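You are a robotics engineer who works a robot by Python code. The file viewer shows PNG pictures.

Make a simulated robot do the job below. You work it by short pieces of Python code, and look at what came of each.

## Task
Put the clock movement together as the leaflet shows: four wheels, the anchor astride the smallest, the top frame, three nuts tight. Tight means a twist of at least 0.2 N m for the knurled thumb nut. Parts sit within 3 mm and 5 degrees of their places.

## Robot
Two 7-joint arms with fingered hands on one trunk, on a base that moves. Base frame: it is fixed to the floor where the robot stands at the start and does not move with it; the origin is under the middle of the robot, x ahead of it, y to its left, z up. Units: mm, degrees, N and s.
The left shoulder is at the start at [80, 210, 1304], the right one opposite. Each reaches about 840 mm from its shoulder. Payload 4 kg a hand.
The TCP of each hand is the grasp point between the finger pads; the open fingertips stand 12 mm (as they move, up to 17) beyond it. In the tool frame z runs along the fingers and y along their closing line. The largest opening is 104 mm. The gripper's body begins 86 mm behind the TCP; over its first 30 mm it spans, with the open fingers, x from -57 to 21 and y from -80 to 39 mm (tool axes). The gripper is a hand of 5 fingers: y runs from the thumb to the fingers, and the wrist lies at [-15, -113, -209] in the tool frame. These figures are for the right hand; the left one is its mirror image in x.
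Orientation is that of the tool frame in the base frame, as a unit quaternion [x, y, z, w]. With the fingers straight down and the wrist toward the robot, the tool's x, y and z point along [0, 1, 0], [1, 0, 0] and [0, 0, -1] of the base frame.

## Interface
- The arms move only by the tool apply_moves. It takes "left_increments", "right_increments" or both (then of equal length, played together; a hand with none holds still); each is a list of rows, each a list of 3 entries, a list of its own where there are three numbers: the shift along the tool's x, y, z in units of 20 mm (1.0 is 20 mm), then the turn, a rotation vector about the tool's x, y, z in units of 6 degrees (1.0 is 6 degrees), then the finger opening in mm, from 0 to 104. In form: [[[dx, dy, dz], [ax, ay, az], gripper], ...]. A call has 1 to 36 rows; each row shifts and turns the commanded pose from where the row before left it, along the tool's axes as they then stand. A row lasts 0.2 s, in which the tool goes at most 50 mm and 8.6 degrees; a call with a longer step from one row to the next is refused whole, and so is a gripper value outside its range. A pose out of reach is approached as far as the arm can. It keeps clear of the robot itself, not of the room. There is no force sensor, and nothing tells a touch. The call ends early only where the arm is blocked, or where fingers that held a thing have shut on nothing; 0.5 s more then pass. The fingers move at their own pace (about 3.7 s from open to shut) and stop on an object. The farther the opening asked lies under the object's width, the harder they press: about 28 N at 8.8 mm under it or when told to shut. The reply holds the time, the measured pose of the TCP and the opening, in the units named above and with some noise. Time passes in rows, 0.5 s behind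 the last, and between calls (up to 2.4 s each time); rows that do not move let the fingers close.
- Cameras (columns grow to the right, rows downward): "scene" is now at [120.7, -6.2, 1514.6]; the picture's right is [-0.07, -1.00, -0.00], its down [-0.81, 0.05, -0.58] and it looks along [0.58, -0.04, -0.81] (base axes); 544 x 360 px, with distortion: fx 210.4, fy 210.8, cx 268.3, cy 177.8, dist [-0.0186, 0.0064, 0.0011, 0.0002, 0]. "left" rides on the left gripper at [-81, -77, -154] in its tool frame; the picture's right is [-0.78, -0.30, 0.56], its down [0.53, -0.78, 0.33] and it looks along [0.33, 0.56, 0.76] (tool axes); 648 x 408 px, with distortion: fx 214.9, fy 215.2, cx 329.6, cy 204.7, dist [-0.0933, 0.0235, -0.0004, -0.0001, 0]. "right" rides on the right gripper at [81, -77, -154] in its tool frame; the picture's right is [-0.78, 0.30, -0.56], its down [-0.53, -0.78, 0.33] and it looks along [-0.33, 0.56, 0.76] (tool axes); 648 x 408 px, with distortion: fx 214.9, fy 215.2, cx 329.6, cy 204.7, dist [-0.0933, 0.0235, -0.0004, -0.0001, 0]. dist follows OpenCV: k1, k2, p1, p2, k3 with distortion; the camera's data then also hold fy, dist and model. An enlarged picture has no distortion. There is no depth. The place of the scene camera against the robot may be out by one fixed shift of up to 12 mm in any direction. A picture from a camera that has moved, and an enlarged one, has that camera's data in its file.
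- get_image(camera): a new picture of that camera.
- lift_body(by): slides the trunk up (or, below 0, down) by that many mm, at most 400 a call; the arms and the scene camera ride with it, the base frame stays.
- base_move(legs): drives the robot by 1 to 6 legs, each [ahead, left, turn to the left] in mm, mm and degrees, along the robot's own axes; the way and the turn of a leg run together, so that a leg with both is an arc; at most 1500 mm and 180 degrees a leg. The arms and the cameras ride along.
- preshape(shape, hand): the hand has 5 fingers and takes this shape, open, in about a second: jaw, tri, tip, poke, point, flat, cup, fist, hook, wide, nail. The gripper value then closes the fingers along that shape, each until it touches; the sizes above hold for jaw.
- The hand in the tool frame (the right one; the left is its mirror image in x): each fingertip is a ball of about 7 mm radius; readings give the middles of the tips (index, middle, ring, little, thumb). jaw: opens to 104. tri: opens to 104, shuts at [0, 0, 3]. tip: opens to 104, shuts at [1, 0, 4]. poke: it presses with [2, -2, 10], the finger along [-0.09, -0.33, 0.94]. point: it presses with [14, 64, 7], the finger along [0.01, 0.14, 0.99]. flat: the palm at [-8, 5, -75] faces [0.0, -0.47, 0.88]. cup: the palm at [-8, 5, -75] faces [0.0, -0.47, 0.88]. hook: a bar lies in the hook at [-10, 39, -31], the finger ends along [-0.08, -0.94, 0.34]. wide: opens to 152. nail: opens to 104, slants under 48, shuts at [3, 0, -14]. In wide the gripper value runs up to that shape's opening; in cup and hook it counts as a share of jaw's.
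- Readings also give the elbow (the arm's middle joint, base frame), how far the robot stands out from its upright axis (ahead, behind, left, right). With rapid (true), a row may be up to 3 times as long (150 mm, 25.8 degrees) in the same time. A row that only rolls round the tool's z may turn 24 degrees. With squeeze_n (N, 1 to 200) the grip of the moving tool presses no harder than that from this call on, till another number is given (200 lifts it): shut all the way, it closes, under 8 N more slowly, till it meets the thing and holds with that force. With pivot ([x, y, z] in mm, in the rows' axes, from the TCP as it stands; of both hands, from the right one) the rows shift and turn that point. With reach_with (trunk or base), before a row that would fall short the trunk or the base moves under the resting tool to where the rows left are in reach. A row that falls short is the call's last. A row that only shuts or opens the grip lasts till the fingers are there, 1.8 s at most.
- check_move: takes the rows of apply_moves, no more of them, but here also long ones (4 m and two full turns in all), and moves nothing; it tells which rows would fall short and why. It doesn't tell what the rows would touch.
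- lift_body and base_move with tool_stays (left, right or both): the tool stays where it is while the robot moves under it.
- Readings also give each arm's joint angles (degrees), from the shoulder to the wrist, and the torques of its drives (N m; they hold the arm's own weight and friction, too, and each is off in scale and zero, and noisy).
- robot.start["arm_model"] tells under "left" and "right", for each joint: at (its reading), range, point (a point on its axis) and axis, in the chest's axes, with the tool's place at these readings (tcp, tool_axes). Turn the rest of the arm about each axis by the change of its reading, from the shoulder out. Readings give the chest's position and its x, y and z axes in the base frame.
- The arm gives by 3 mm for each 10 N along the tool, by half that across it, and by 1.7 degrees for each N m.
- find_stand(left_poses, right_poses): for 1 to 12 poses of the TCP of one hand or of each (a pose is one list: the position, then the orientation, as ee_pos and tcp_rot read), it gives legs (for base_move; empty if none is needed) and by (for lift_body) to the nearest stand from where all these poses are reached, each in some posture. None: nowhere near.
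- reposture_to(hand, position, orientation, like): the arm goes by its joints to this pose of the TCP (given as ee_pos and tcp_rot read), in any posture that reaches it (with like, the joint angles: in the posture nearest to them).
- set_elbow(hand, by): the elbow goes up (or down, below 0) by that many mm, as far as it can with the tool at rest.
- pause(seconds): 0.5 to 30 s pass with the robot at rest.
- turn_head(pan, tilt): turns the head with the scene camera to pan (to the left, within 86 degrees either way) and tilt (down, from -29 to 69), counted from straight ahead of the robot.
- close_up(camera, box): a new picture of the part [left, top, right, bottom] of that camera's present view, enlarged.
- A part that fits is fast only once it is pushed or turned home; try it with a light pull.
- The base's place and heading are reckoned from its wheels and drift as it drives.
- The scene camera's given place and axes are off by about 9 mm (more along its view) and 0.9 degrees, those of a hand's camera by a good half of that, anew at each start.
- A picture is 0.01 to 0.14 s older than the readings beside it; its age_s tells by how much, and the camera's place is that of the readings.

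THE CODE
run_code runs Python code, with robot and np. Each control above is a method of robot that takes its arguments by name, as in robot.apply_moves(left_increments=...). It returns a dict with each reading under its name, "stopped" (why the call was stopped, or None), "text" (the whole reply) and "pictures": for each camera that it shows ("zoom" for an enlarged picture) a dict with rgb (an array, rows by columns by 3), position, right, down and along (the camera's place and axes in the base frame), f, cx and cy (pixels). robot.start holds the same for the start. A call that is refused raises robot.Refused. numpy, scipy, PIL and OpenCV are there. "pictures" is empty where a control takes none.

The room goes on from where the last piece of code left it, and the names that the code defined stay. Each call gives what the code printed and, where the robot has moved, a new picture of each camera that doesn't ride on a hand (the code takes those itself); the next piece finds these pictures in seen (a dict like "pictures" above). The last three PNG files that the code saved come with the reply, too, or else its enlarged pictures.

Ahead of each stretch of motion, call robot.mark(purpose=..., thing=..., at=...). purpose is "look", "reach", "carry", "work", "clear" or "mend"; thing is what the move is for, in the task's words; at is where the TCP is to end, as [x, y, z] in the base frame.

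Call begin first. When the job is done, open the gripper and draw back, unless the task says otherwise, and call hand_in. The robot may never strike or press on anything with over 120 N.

Request:
begin()

```text
The code runs in /workdir/runs/start0.
clock: 0.0
left_ee_pos: [548.4, 140.8, 1030.6]
left_tcp_rot: [0.707, 0.707, -0.001, -0.001]
left_opening: 103.6
left_shape: jaw
left_fingertips: [[-4.9, 57.6, 3.4], [10.8, 59.4, 4.3], [27.7, 60.1, -0.2], [42.9, 56.9, -18.3], [-0.1, -59.0, 2.3]]
left_joint angles: [-5.1, 31.0, -4.9, 98.4, -3.6, -92.7, 8.7]
left_joint torques: [-0.48, 10.81, -0.13, 4.54, -0.1, 0.89, 0.05]
left_elbow: [220.7, 199.6, 1036.8]
right_ee_pos: [438.0, -223.0, 1096.2]
right_tcp_rot: [0.707, 0.707, -0.001, -0.001]
right_opening: 103.7
right_shape: jaw
right_fingertips: [[6.0, 58.7, 3.9], [-11.1, 59.6, 3.8], [-28.1, 58.6, -0.9], [-42.5, 56.7, -19.1], [-0.2, -59.2, 2.1]]
right_joint angles: [15.7, 28.6, -10.4, 124.7, 8.8, -115.4, 1.6]
right_joint torques: [-0.51, 10.04, 0.48, 3.12, -0.01, 0.65, -0.04]
right_elbow: [199.3, -249.5, 1031.1]
trunk travel left (down, up): [-679.0, 161.0]
robot x, y, heading: [4.7, -3.2, -0.1]
stands out: [624.0, 270.0, 280.0, 299.0]
chest position: [3.7, -0.6, 1303.5]
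chest axes: [[1.0, 0.0, -0.0024], [0.0, 1.0, 0.0003], [0.0024, -0.0003, 1.0]]
head pan, tilt: [-3.9, 54.4]
at 0 s; pictures: scene
```

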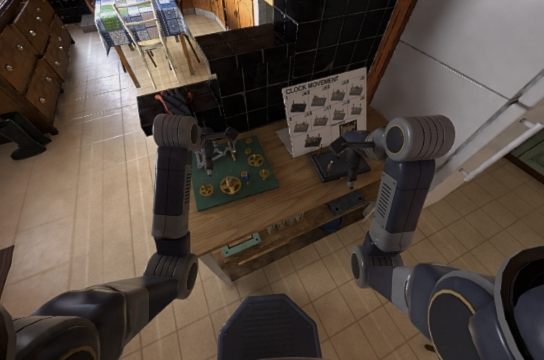

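```python
import os, cv2, json
from PIL import Image
print(robot.start.keys())
print(robot.start['arm_model'])
def save(p,name,scale=1):
    im=Image.fromarray(np.asarray(p['rgb']).astype(np.uint8))
    if scale!=1: im=im.resize((int(im.width*scale),int(im.height*scale)),Image.LANCZOS)
    im.save(name)
r=robot.close_up(camera='scene',box=[275,60,380,165]); z=r['pictures']['zoom']; print({k:(v if k!='rgb' else v.shape) for k,v in z.items()}); save(z,'a.png')
print(r['text'])
r=robot.close_up(camera='scene',box=[185,120,290,220]); z=r['pictures']['zoom']; save(z,'b.png')
r=robot.close_up(camera='scene',box=[190,120,400,280]); z=r['pictures']['zoom']; save(z,'c.png')
```

```text
dict_keys(['stopped', 'text', 'clock', 'left_ee_pos', 'left_tcp_rot', 'left_opening', 'left_shape', 'left_fingertips', 'left_joint angles', 'left_joint torques', 'left_elbow', 'right_ee_pos', 'right_tcp_rot', 'right_opening', 'right_shape', 'right_fingertips', 'right_joint angles', 'right_joint torques', 'right_elbow', 'trunk travel left (down, up)', 'robot x, y, heading', 'stands out', 'chest position', 'chest axes', 'head pan, tilt', 'pictures', 'arm_model'])
{'left': {'at': [-5.07, 30.97, -4.86, 98.42, -3.56, -92.69, 8.72], 'range': [[-107.0, 107.0], [-66.0, 124.0], [-147.0, 147.0], [2.0, 147.0], [-164.0, 164.0], [-115.0, 115.0], [-172.0, 172.0]], 'point': [[76.7, 210.4, 70.2], [76.8, 210.3, 0.2], [123.1, 206.2, -76.8], [214.4, 199.8, -266.9], [274.5, 186.7, -190.6], [429.1, 155.8, -61.1], [471.4, 155.8, -116.8]], 'axis': [[-0.0024, 0.0003, 1.0], [-0.0883, -0.9961, 0.0], [-0.5146, 0.0457, 0.8562], [-0.1602, -0.9861, -0.0437], [-0.7578, 0.1513, -0.6347], [-0.1207, -0.9885, -0.0915], [-0.605, 0.0001, 0.7963]], 'slides': [False, False, False, False, False, False, False], 'tcp': [543.4, 140.8, -269.9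], 'tool_axes': [[0.0, 1.0, -0.0002], [1.0, 0.0, 0.0039], [0.0039, -0.0002, -1.0]]}, 'right': {'at': [15.72, 28.58, -10.44, 124.66, 8.75, -115.37, 1.57], 'range': [[-107.0, 107.0], [-66.0, 124.0], [-147.0, 147.0], [2.0, 147.0], [-164.0, 164.0], [-115.0, 115.0], [-172.0, 172.0]], 'point': [[76.7, -209.6, 70.3], [76.8, -209.7, 0.3], [118.5, -221.4, -78.6], [198.0, -247.4, -272.2], [224.6, -242.2, -178.0], [318.5, -237.1, 3.1], [360.8, -237.1, -52.6]], 'axis': [[0.0024, -0.0003, -1.0], [-0.271, -0.9626, -0.0004], [0.4627, -0.1299, -0.877], [-0.1135, -0.9897, 0.0867], [0.4601, 0.025, 0.8875], [0.0218, -0.9996, 0.0168], [0.6048, -0.0002, -0.7964]], 'slides': [False, False, False, False, False, False, False], 'tcp': [432.7, -222.2, -205.7], 'tool_axes': [[0.0, 1.0, -0.0003], [1.0, 0.0, 0.0038], [0.0038, -0.0003, -1.0]]}}
{'position': array([ 120.7,   -6.2, 1514.6]), 'right': array([-6.740e-02, -9.977e-01, -1.000e-04]), 'down': array([-0.8125,  0.0549, -0.5804]), 'along': array([ 0.5791, -0.039 , -0.8143]), 'f': 711.0, 'cx': 70.0, 'cy': 401.5, 'age_s': 0.098, 'rgb': (358, 544, 3)}
3.38 times; it has an f, cx and cy of its own
at 0 s; pictures: a.png, b.png, c.png
```

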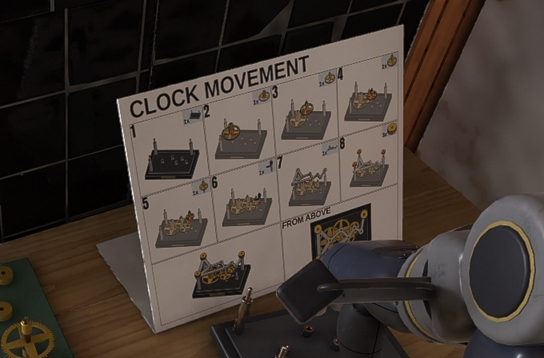

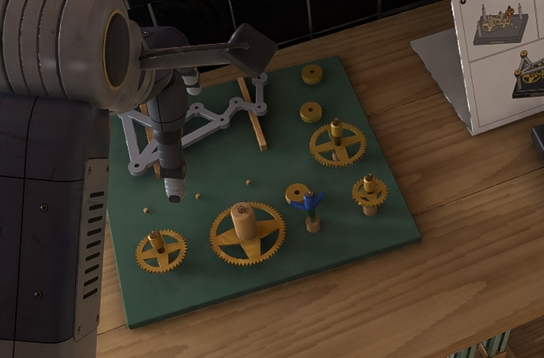

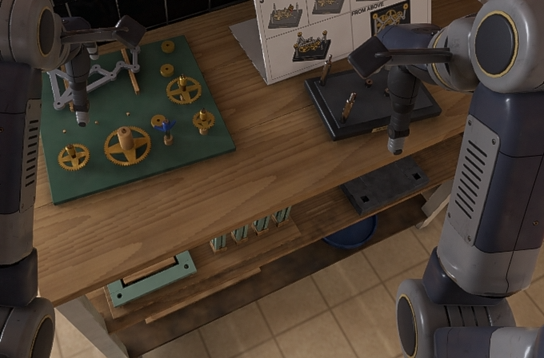

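```python
def zoom(cam,box,name=None,scale=1):
    r=robot.close_up(camera=cam,box=list(map(float,box))); z=r['pictures']['zoom']
    if name: save(z,name,scale)
    return z
def img(cam,name=None,scale=1):
    r=robot.get_image(camera=cam); z=r['pictures'][cam]
    if name: save(z,name,scale)
    return z
S0=img('scene')
L0=img('left','a.png',2); R0=img('right','b.png',2)
print({k:(v if k!='rgb' else v.shape) for k,v in L0.items()})
print({k:(v if k!='rgb' else v.shape) for k,v in R0.items()})
z=zoom('scene',[284,75,374,135],'c.png',2)
```

```text
{'position': array([ 470. ,   59.9, 1183.8]), 'right': array([-0.2968, -0.7755, -0.5572]), 'down': array([-0.7773,  0.5351, -0.3308]), 'along': array([ 0.5547,  0.335 , -0.7616]), 'f': 214.9, 'cx': 329.6, 'cy': 204.7, 'fy': 215.2, 'dist': array([-0.0933,  0.0235, -0.0004, -0.0001,  0.    ]), 'model': 'radial', 'age_s': 0.089, 'rgb': (408, 648, 3)}
{'position': array([ 362.6, -142.4, 1249.7]), 'right': array([ 0.2973, -0.775 ,  0.5576]), 'down': array([-0.7762, -0.5364, -0.3316]), 'along': array([ 0.5561, -0.3342, -0.761 ]), 'f': 214.9, 'cx': 329.6, 'cy': 204.7, 'fy': 215.2, 'dist': array([-0.0933,  0.0235, -0.0004, -0.0001,  0.    ]), 'model': 'radial', 'age_s': 0.098, 'rgb': (408, 648, 3)}
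at 0 s; pictures: a.png, b.png, c.png
```

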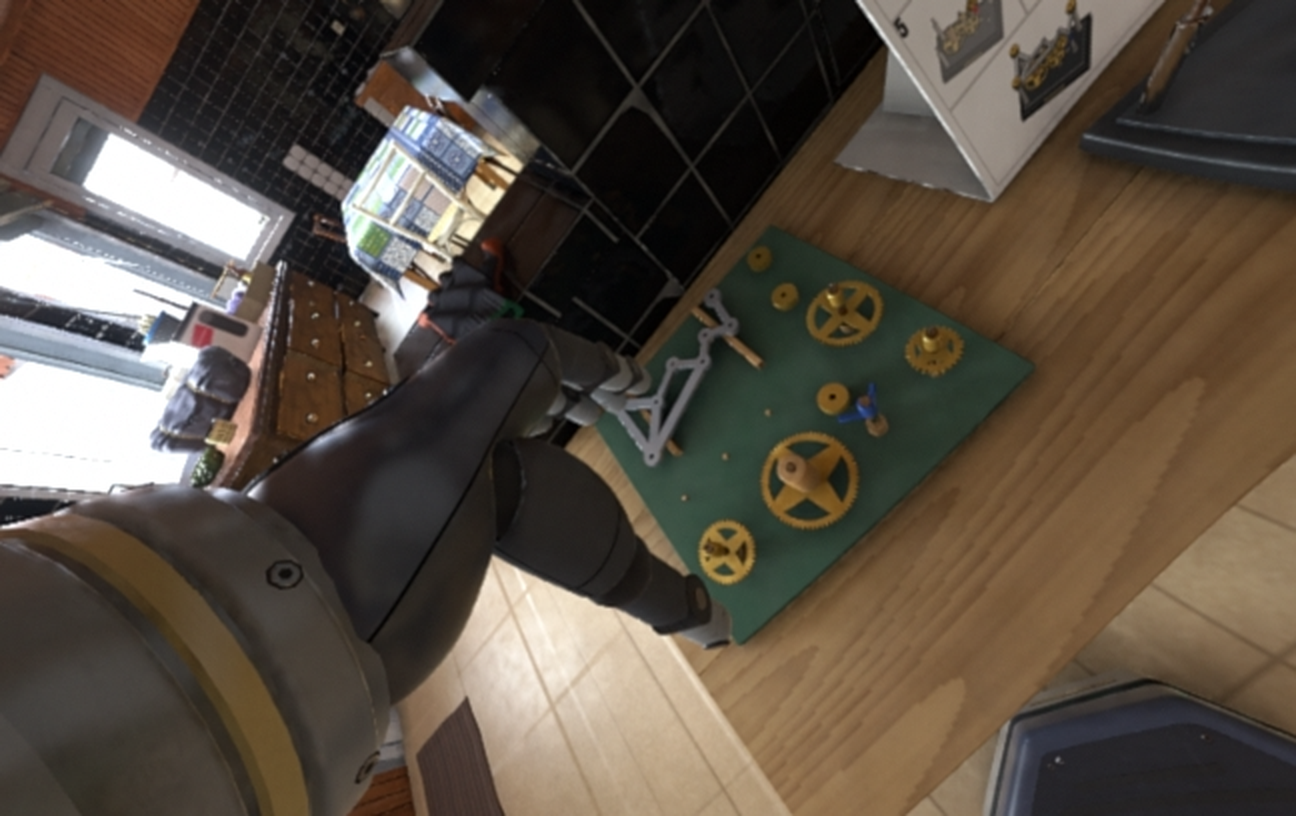

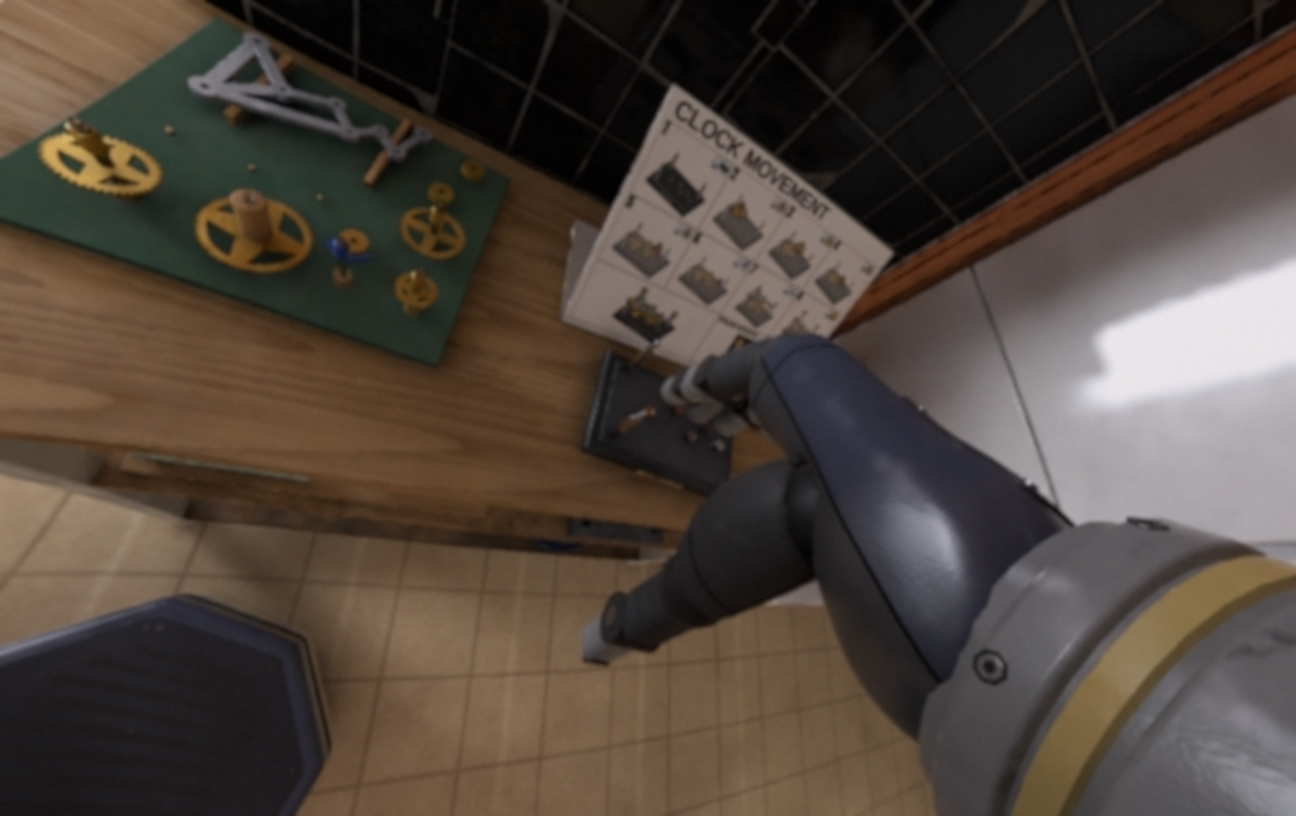

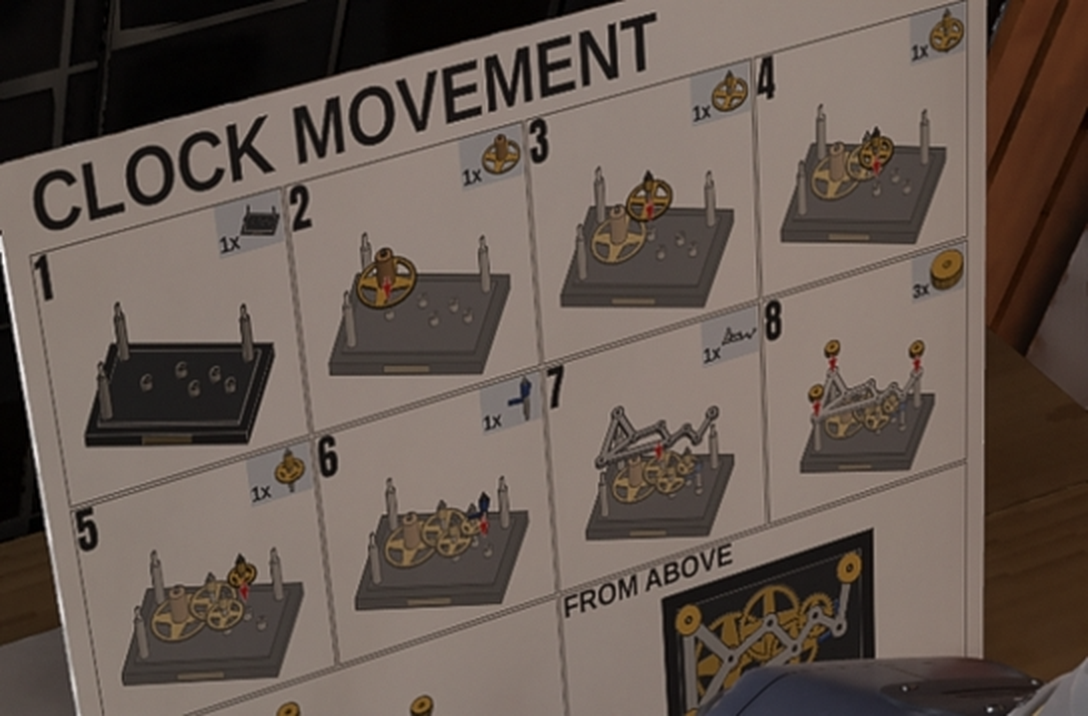

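```python
zS_mat=zoom('scene',[192,147,282,207],'a.png',2.5)
zL1=zoom('left',[385,130,493,198],'b.png',2)
zL2=zoom('left',[340,180,470,300],'c.png',2)
print(zL1['rgb'].shape,zL2['rgb'].shape,zL2['f'])
```

```text
(411, 648, 3) (411, 648, 3) 698.5
at 0 s; pictures: a.png, b.png, c.png
```

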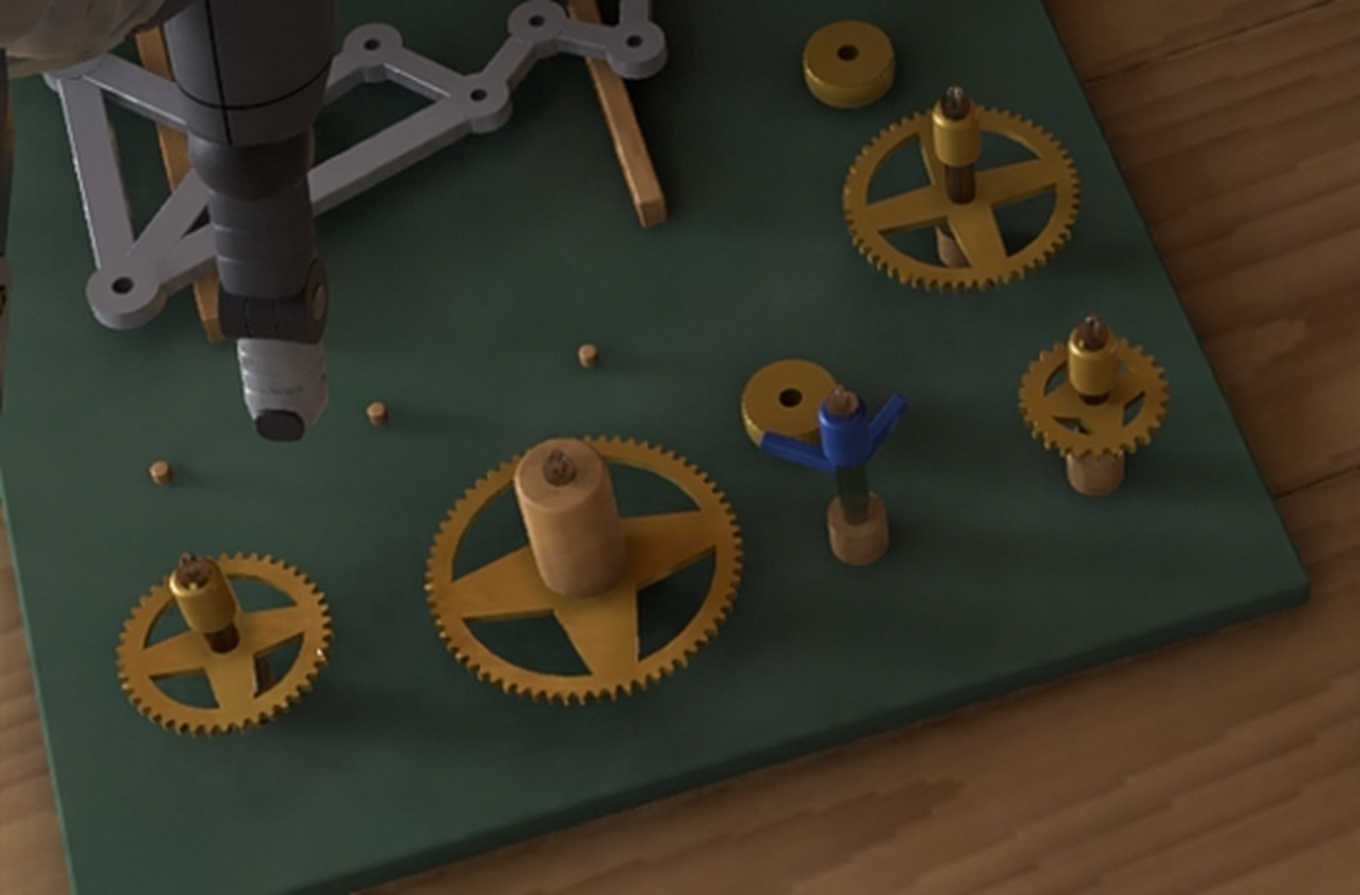

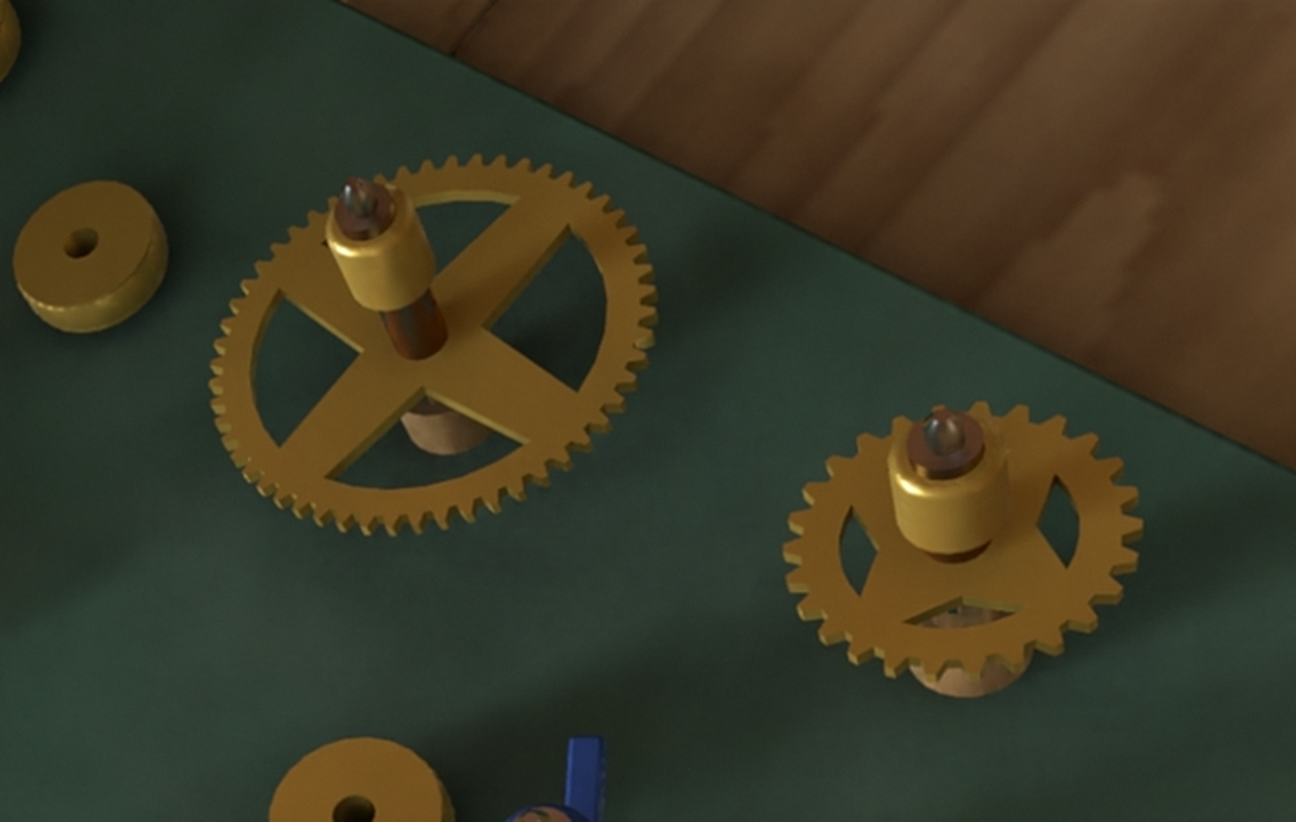

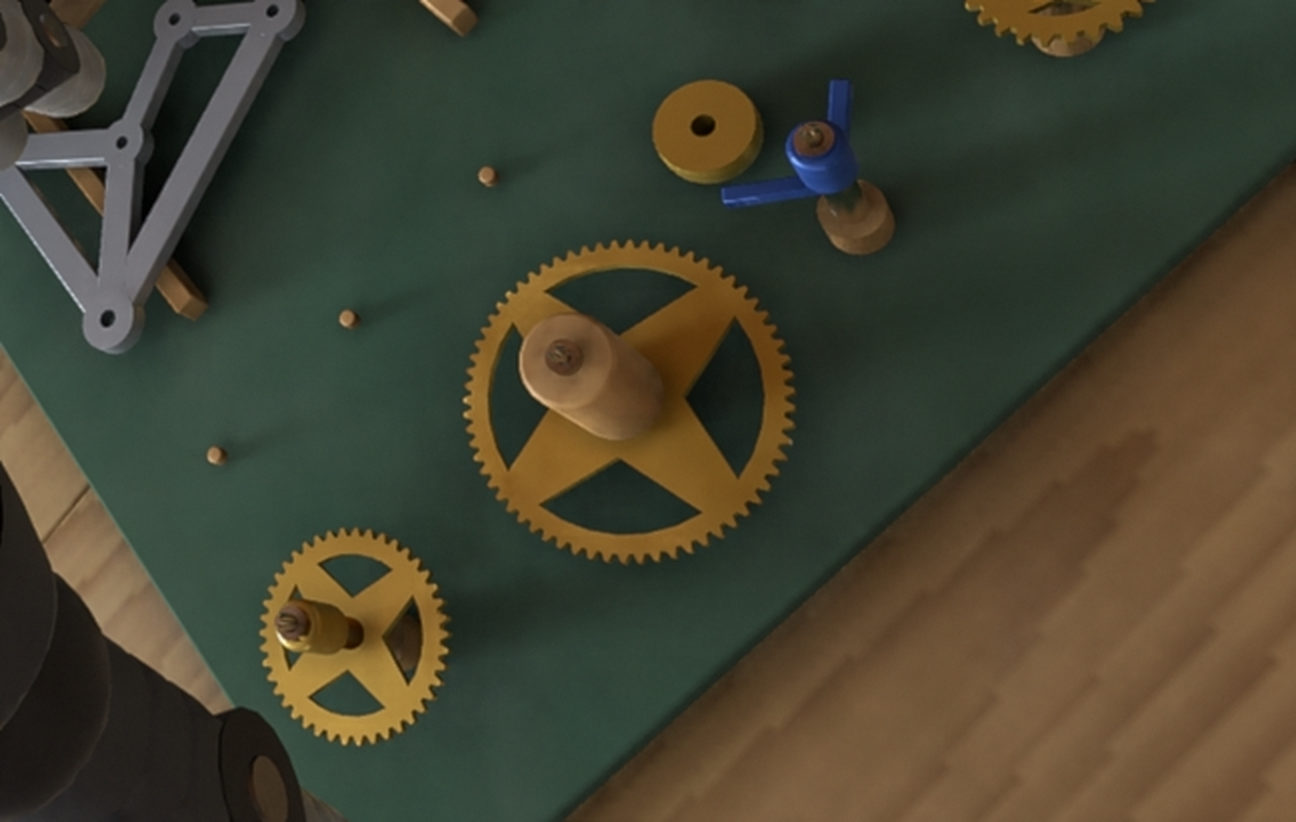

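```python
zS_base=zoom('scene',[295,135,385,195],'a.png',2.5)
zR1=zoom('right',[280,165,388,250],'b.png',2)
zR2=zoom('right',[90,65,250,170],'c.png',2)
```

```text
at 0 s; pictures: a.png, b.png, c.png
```

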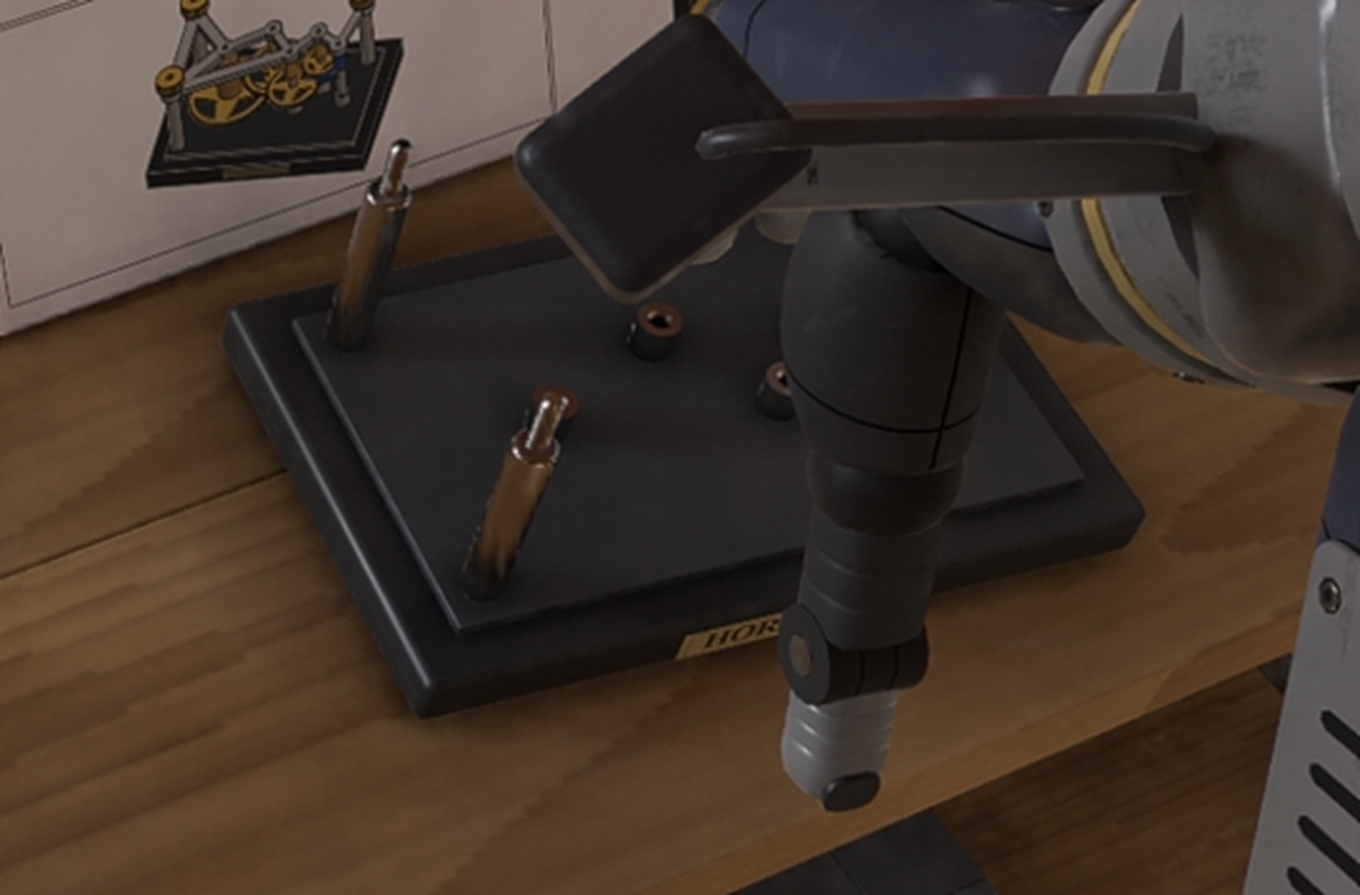

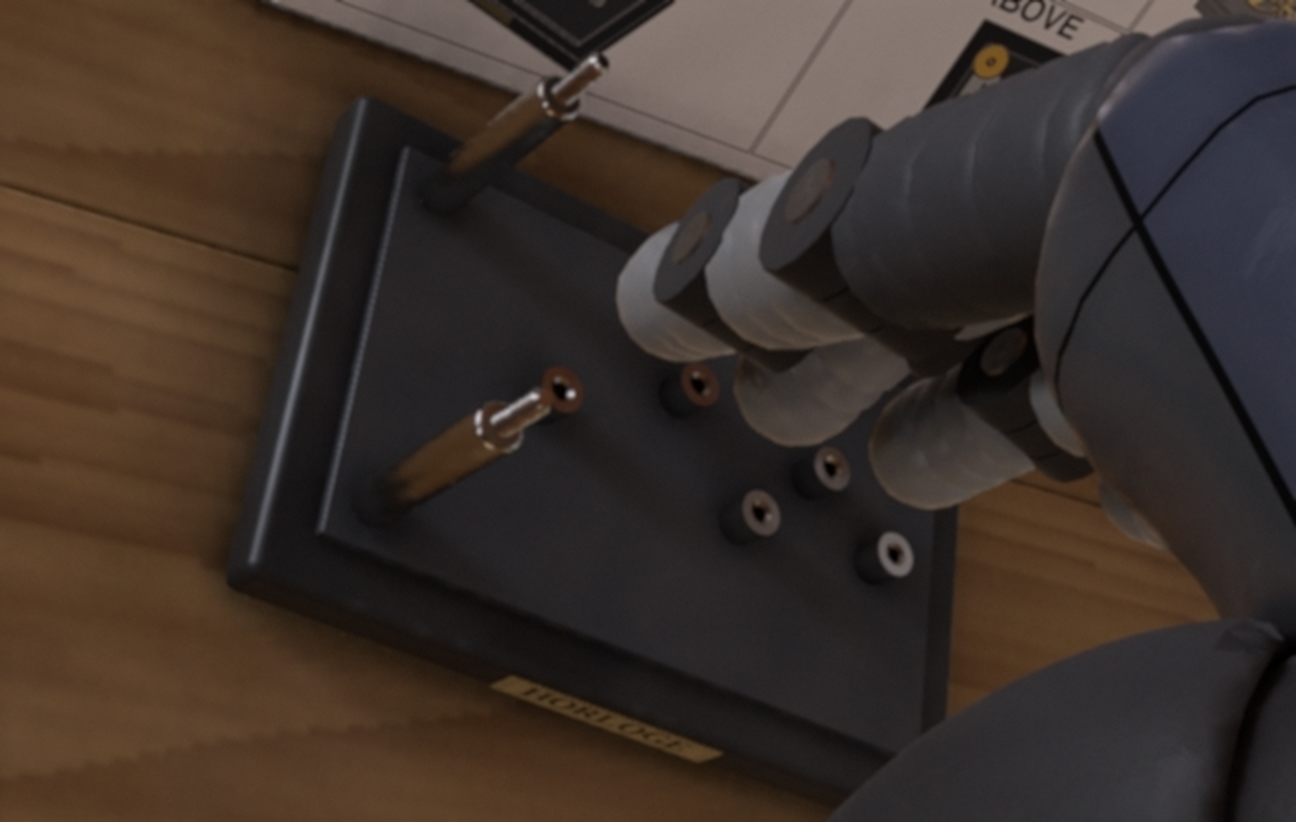

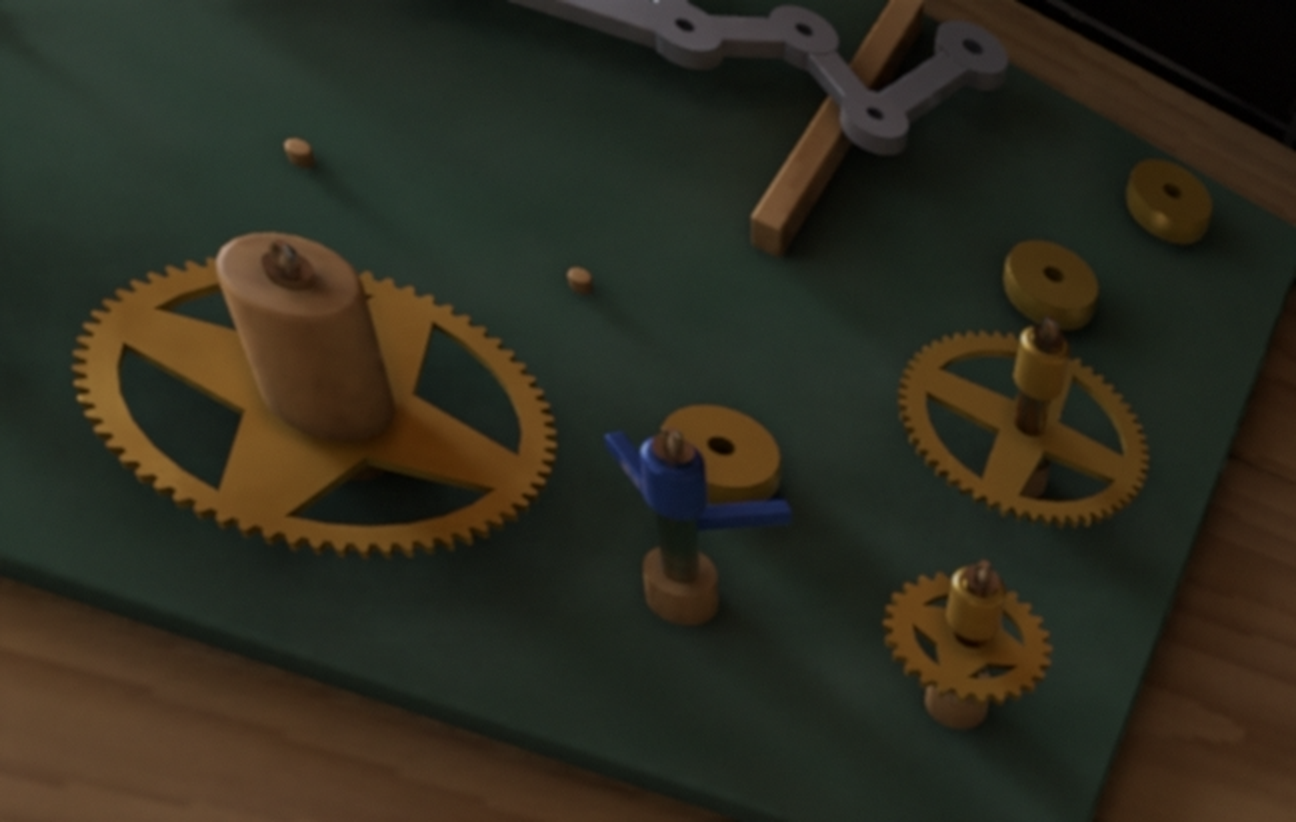

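```python
from scipy.spatial.transform import Rotation as Rot
from scipy.optimize import least_squares
np.set_printoptions(precision=2,suppress=True,linewidth=150)
OBS=[]  # (cam, pic meta, name, u, v, weight)
def meta(p): return {k:(np.array(v,float) if k in('position','right','down','along') else v) for k,v in p.items() if k!='rgb'}
def add(cam,p,scale,d,sig=1.0):
    m=meta(p)
    for n,(u,v) in d.items(): OBS.append((cam,m,n,(u+.5)/scale-.5,(v+.5)/scale-.5,sig))
CAL={c:np.zeros(6) for c in('scene','left','right')}
def campose(cam,m,cal=None):
    c=(cal or CAL)[cam]
    R=np.stack([m['right'],m['down'],m['along']],1).astype(float)
    U,_,Vt=np.linalg.svd(R); R=U@Vt
    return np.asarray(m['position'],float)+R@c[:3], R@Rot.from_rotvec(np.radians(c[3:])).as_matrix()
def proj(cam,m,X,cal=None):
    o,R=campose(cam,m,cal); q=(np.asarray(X,float)-o)@R
    x=q[...,0]/q[...,2]; y=q[...,1]/q[...,2]
    if 'dist' in m:
        k1,k2,p1,p2,k3=m['dist']; r2=x*x+y*y; s=1+k1*r2+k2*r2*r2+k3*r2**3
        x,y=x*s+2*p1*x*y+p2*(r2+2*x*x), y*s+p1*(r2+2*y*y)+2*p2*x*y
    return np.stack([m['f']*x+m['cx'], m.get('fy',m['f'])*y+m['cy']],-1)
def ray(cam,m,u,v,scale=1,cal=None):
    u=(u+.5)/scale-.5; v=(v+.5)/scale-.5
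    o,R=campose(cam,m,cal)
    if 'dist' in m:
        K=np.array([[m['f'],0,m['cx']],[0,m['fy'],m['cy']],[0,0,1.]])
        x,y=cv2.undistortPoints(np.array([[[u,v]]],float),K,np.array(m['dist'],float))[0,0]
    else: x,y=(u-m['cx'])/m['f'],(v-m['cy'])/m['f']
    d=R@np.array([x,y,1.]); return o,d/np.linalg.norm(d)
def tri(rs):
    A=np.zeros((3,3));b=np.zeros(3)
    for o,d in rs:
        P=np.eye(3)-np.outer(d,d);A+=P;b+=P@o
    X=np.linalg.solve(A,b)
    return X,[float(np.linalg.norm(np.cross(X-o,d))) for o,d in rs]
def onz(cam,m,u,v,z,scale=1):
    o,d=ray(cam,m,u,v,scale); return o+d*(z-o[2])/d[2]
add('scene',zS_mat,2.5,dict(nutA=(790,398),nutB=(847,52),peg1=(160,469),peg2=(376,410),peg3=(587,352),Fp1=(122,286),Fw2=(371,44),Fw3=(478,95),Fw4=(536,20),Fa=(633,41)))
add('scene',zS_mat,2.5,dict(W1=(557,456),W2=(955,89),W3=(190,559),W4=(1092,318),An=(840,389)),3)
add('left',zL2,2,dict(nutA=(703,125),peg1=(215,455),peg2=(347,318),peg3=(486,175),Fp1=(107,319),Fw1=(121,142),Fw2=(173,19),Fw3=(272,10)))
add('left',zL2,2,dict(W1=(558,352),W3=(284,620),An=(811,128)),3)
add('left',zL1,2,dict(nutB=(81,242),nutA=(353,811)))
add('left',zL1,2,dict(W2=(354,184),W4=(940,414)),3)
add('right',zR2,2,dict(nutA=(720,446),nutB=(1052,273),nutC=(1171,190),peg2=(297,146),peg3=(579,275),Fw3=(684,24),Fw4=(803,30),Fa=(874,113),Fp3=(972,46)))
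add('right',zR2,2,dict(W1=(281,247),W2=(1049,321),W4=(984,564),An=(672,433)),3)
add('right',zR1,2,dict(B1=(561,389),B2=(698,384),B3=(760,512),B4=(831,468),B5=(895,554)))
add('scene',zS_base,2.5,dict(B2=(660,320)))
add('right',zR1,2,dict(P2=(601,63),P1=(540,402)),3)
add('scene',zS_base,2.5,dict(P2=(401,145),P1=(555,399)),3)
for n in sorted({o[2] for o in OBS}):
    rs=[ray(c,m,u,v) for c,m,nn,u,v,s in OBS if nn==n]
    if len(rs)>1: X,e=tri(rs); print(n,X,np.round(e,1))
```

```text
An [603.46  41.03 867.26] [4.6 1.3 4.8]
B2 [ 534.38 -252.82 1027.15] [1.2 1.2]
Fa [781.29 105.57 811.54] [4.7 4.7]
Fp1 [679.17 239.24 838.27] [0.7 0.7]
Fw2 [741.88 170.88 863.16] [0.7 0.7]
Fw3 [762.54 152.43 811.54] [4.8 1.6 4.3]
Fw4 [791.58 135.27 811.75] [4.9 4.9]
P1 [ 536.86 -240.55  998.52] [3. 3.]
P2 [ 781.46 -295.18  816.79] [4.9 4.9]
W1 [586.32 112.58 869.45] [4.  1.9 4.2]
W2 [708.36   8.67 863.25] [4.6 0.7 4.6]
W3 [557.92 197.76 881.11] [0.3 0.3]
W4 [623.79 -25.1  865.29] [4.5 0.9 4.8]
nutA [645.19  59.69 808.3 ] [5.1 1.  0.9 5.1]
nutB [778.68  42.11 804.29] [5.1 0.7 4.8]
peg1 [627.76 227.22 822.89] [0.3 0.3]
peg2 [653.35 175.76 803.16] [4.5 2.  4.6]
peg3 [671.48 117.99 800.65] [4.8 1.9 4.7]
at 0 s; pictures: none, as the robot has not moved
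```

```python
for p in (L0,zL1,zL2,R0,zR1,zR2): print(p['position'],np.round(p['along'],4).tolist())
PRI={'scene':np.array([6,6,10,.6,.6,.6]),'left':np.array([3,3,5,.35,.35,.35]),'right':np.array([3,3,5,.35,.35,.35])}
PTS={}
FIX={}  # name -> (X, sigma)
SAMEZ=[['nutA','nutB','nutC'],['peg1','peg2','peg3'],['Fp1','Fw1','Fw2','Fw3','Fw4','Fa','Fp3','Fp2'],['W1','W2','W3','W4','An'],['B1','B2','B3','B4','B5'],['P1','P2','P3']]
def BA(verbose=True,posenoise=(0.15,0.03)):
    names=sorted({o[2] for o in OBS}); idx={n:i for i,n in enumerate(names)}
    X0=[]
    for n in names:
        if n in FIX: X0.append(FIX[n][0]); continue
        if n in PTS: X0.append(PTS[n]); continue
        c,m,_,u,v,s=[o for o in OBS if o[2]==n][0]; X0.append(onz(c,m,u,v,850))
    keys=[]; kk=[]
    for c,m,n,u,v,s in OBS:
        k=(c,)+tuple(m['position'])+tuple(m['along'])
        if k not in keys: keys.append(k)
        kk.append(keys.index(k))
    cams=['scene','left','right']
    ci=np.array([cams.index(o[0]) for o in OBS]); pi=np.array([idx[o[2]] for o in OBS]); kk=np.array(kk)
    Z={c:np.zeros(6) for c in cams}
    O=np.array([campose(o[0],o[1],Z)[0] for o in OBS]); RR=np.array([campose(o[0],o[1],Z)[1] for o in OBS])
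    XY=[]
    for i,(c,m,n,u,v,s) in enumerate(OBS):
        d=RR[i].T@ray(c,m,u,v,1,Z)[1]; XY.append(d[:2]/d[2])
    XY=np.array(XY); W=np.array([o[1]['f']/(0.6*o[5]) for o in OBS])
    N=len(names); K=len(keys)
    def res(x,split=False):
        C=x[:18].reshape(3,6); X=x[18:18+3*N].reshape(N,3); E=x[18+3*N:].reshape(K,6)
        c=C[ci]+E[kk]
        q=np.einsum('nij,ni->nj',RR,X[pi]-O)-c[:,:3]
        q=Rot.from_rotvec(np.radians(c[:,3:])).inv().apply(q)
        r=(q[:,:2]/q[:,2:]-XY)*W[:,None]
        if split: return r,(q[:,:2]/q[:,2:]-XY)*q[:,2:]
        out=[r.ravel()]+[C[i]/PRI[c] for i,c in enumerate(cams)]+[(E[:,:3]/posenoise[0]).ravel(),(E[:,3:]/posenoise[1]).ravel()]
        for n,(Xf,s) in FIX.items():
            if n in idx: out.append((X[idx[n]]-Xf)/s)
        for g in SAMEZ:
            z=np.array([X[idx[n],2] for n in g if n in idx])
            if len(z)>1: out.append((z-z.mean())/0.2)
        return np.concatenate(out)
    x0=np.concatenate([np.concatenate([CAL[c] for c in cams]),np.ravel(X0),np.zeros(6*K)])
    s=least_squares(res,x0,loss='soft_l1',f_scale=2.0)
    cov=np.linalg.pinv(s.jac.T@s.jac); sd=np.sqrt(np.diag(cov))
    for i,c in enumerate(cams):
        CAL[c]=s.x[6*i:6*i+6].copy()
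        if verbose: print(c,CAL[c],'+-',sd[6*i:6*i+6])
    r,mm=res(s.x,True)
    for n in names:
        i=idx[n]; PTS[n]=s.x[18+3*i:21+3*i].copy()
        if verbose: print(n,PTS[n],'+-',sd[18+3*i:21+3*i],'res mm',np.round(np.linalg.norm(mm[pi==i],axis=1),1))
    print('rms',np.sqrt((r**2).mean()))
BA()
```

```text
[ 470.    59.9 1183.8] [0.5547, 0.335, -0.7616]
[ 470.    59.9 1183.8] [0.5547, 0.335, -0.7616]
[ 470.    59.9 1183.8] [0.5547, 0.335, -0.7616]
[ 362.6 -142.4 1249.7] [0.5561, -0.3342, -0.761]
[ 362.6 -142.4 1249.7] [0.5561, -0.3342, -0.761]
[ 362.6 -142.4 1249.7] [0.5561, -0.3342, -0.761]
scene [-2.36 -0.35 -7.53 -0.51  0.2   0.07] +- [3.6  3.57 7.54 0.26 0.26 0.24]
left [ 2.16  1.13 -0.84  0.07  0.04  0.22] +- [2.72 2.36 4.15 0.25 0.28 0.25]
right [ 0.58 -2.08  0.98  0.23 -0.02 -0.15] +- [2.56 2.59 3.32 0.24 0.25 0.24]
An [601.06  40.95 866.84] +- [5.09 3.2  7.85] res mm [0.2 0.1 0.1]
B1 [ 674.51 -320.12  815.52] +- [20.95 12.8  29.36] res mm [0.]
B2 [ 703.42 -358.99  815.52] +- [23.04 15.34 29.36] res mm [0. 0.]
B3 [ 678.66 -391.34  815.52] +- [21.31 17.49 29.36] res mm [0.]
B4 [ 706.68 -409.83  815.52] +- [23.2  18.72 29.36] res mm [0.]
B5 [ 694.24 -439.71  815.52] +- [22.41 20.72 29.36] res mm [0.]
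Fa [776.05 105.36 813.64] +- [8.3  4.25 9.19] res mm [0.1 0.1]
Fp1 [691.32 249.   813.65] +- [6.86 6.43 9.19] res mm [0. 0.]
Fp3 [828.37 106.67 813.65] +- [9.27 4.35 9.19] res mm [0.]
Fw1 [748.88 220.84 813.65] +- [7.9  6.02 9.19] res mm [0.]
Fw2 [780.31 184.7  813.65] +- [8.43 5.43 9.19] res mm [0.1 0.1]
Fw3 [757.59 151.29 813.67] +- [7.98 4.87 9.19] res mm [0.2 0.2 0.2]
Fw4 [786.38 135.03 813.64] +- [8.49 4.68 9.19] res mm [0.3 0.2]
P1 [ 610.12 -283.18  897.65] +- [11.85  7.8  16.44] res mm [0.2 0.5]
P2 [ 702.17 -264.03  897.65] +- [15.46  7.15 16.44] res mm [0.3 0.7]
W1 [585.22 113.33 866.84] +- [4.88 4.05 7.85] res mm [0.2 0.2 0.3]
W2 [702.43   8.26 866.84] +- [6.72 3.07 7.85] res mm [0.5 0.  0.2]
W3 [560.12 202.95 866.83] +- [4.6  5.41 7.86] res mm [0.3 0.2]
W4 [620.22 -25.15 866.83] +- [5.36 2.81 7.85] res mm [0.4 0.  0. ]
nutA [641.84  59.04 809.4 ] +- [5.8  3.49 8.96] res mm [0.2 0.1 0.1 0.3]
nutB [770.77  41.04 809.46] +- [8.02 3.51 8.97] res mm [0.2 0.1 0.2]
nutC [838.39  38.3  809.43] +- [9.26 3.63 8.97] res mm [0.]
peg1 [635.87 235.7  799.78] +- [5.89 6.12 9.3 ] res mm [0.2 0.2]
peg2 [652.63 176.94 799.77] +- [6.13 5.14 9.3 ] res mm [0.1 0.1 0.1]
peg3 [669.18 118.01 799.75] +- [6.38 4.27 9.29] res mm [0.1 0.2 0.2]
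rms 0.2457085132433816
at 0 s; pictures: none, as the robot has not moved
```

```python
zt=786
for n,(u,v) in dict(e1=(200,257),e2=(290,219),e3=(372,184),leafL=(294,158),back1=(245,132),back2=(282,121)).items(): print(n,onz('scene',S0,u,v,zt))
for n,(u,v) in dict(fr1=(428,207),fr2=(470,180),fr3=(530,185)).items(): print(n,onz('scene',S0,u,v,0))
for z in (200,300,400): print('robot base front',onz('scene',S0,265,295,z))
for n,(u,v) in dict(c1=(425,712),c2=(1130,545),c3=(225,350),edge=(700,880),edge2=(1290,615),lf=(5,335),lf2=(510,160)).items(): print(n,onz('scene',zS_base,u,v,zt,2.5))
print('mat corner',onz('scene',zS_mat,1308,600,zt,2.5))
# anchor arms
a1=tri([ray('scene',zS_mat,764,437,2.5),ray('left',zL2,722,194,2),ray('right',zR2,611,435,2)]);a2=tri([ray('scene',zS_mat,901,397,2.5),ray('left',zL2,839,81,2),ray('right',zR2,788,507,2)])
print(a1,a2)
for a in (a1,a2): d=a[0]-PTS['An']; print(np.degrees(np.arctan2(d[1],d[0])),np.hypot(*d[:2]))
z1=zoom('right',[10,10,118,110],'a.png',2)
z2=zoom('left',[490,0,598,68],'b.png',2)
z3=zoom('right',[300,70,430,175],'c.png',2)
```

```text
e1 [320.03 212.31 786.  ]
e2 [ 436.07 -109.18  786.  ]
e3 [ 568.16 -473.31  786.  ]
leafL [ 731.29 -166.02  786.  ]
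back1 [917.81  56.12 786.  ]
back2 [ 988.11 -138.77  786.  ]
fr1 [  801.76 -1354.9     -0.  ]
fr2 [ 1033.02 -1867.59     0.  ]
fr3 [  947.21 -2363.4      0.  ]
robot base front [252.12   2.58 200.  ]
robot base front [241.88   2.11 300.  ]
robot base front [231.63   1.64 400.  ]
c1 [ 589.29 -269.34  786.  ]
c2 [ 633.12 -488.69  786.  ]
c3 [ 725.23 -237.38  786.  ]
edge [ 529.86 -332.05  786.  ]
edge2 [ 605.28 -526.05  786.  ]
lf [ 735.84 -170.88  786.  ]
lf2 [ 797.86 -343.41  786.  ]
mat corner [579.51 -81.87 786.  ]
(array([611.51,  64.42, 833.28]), [0.4833570543459183, 0.5536976766693219, 0.5455555269475145]) (array([622.45,  27.18, 832.83]), [0.3219681062043534, 0.3354016101621581, 0.05107377677883271])
65.97863106387145 25.694927067762848
-32.7589616909645 25.43959655626234
at 0 s; pictures: a.png, b.png, c.png
```

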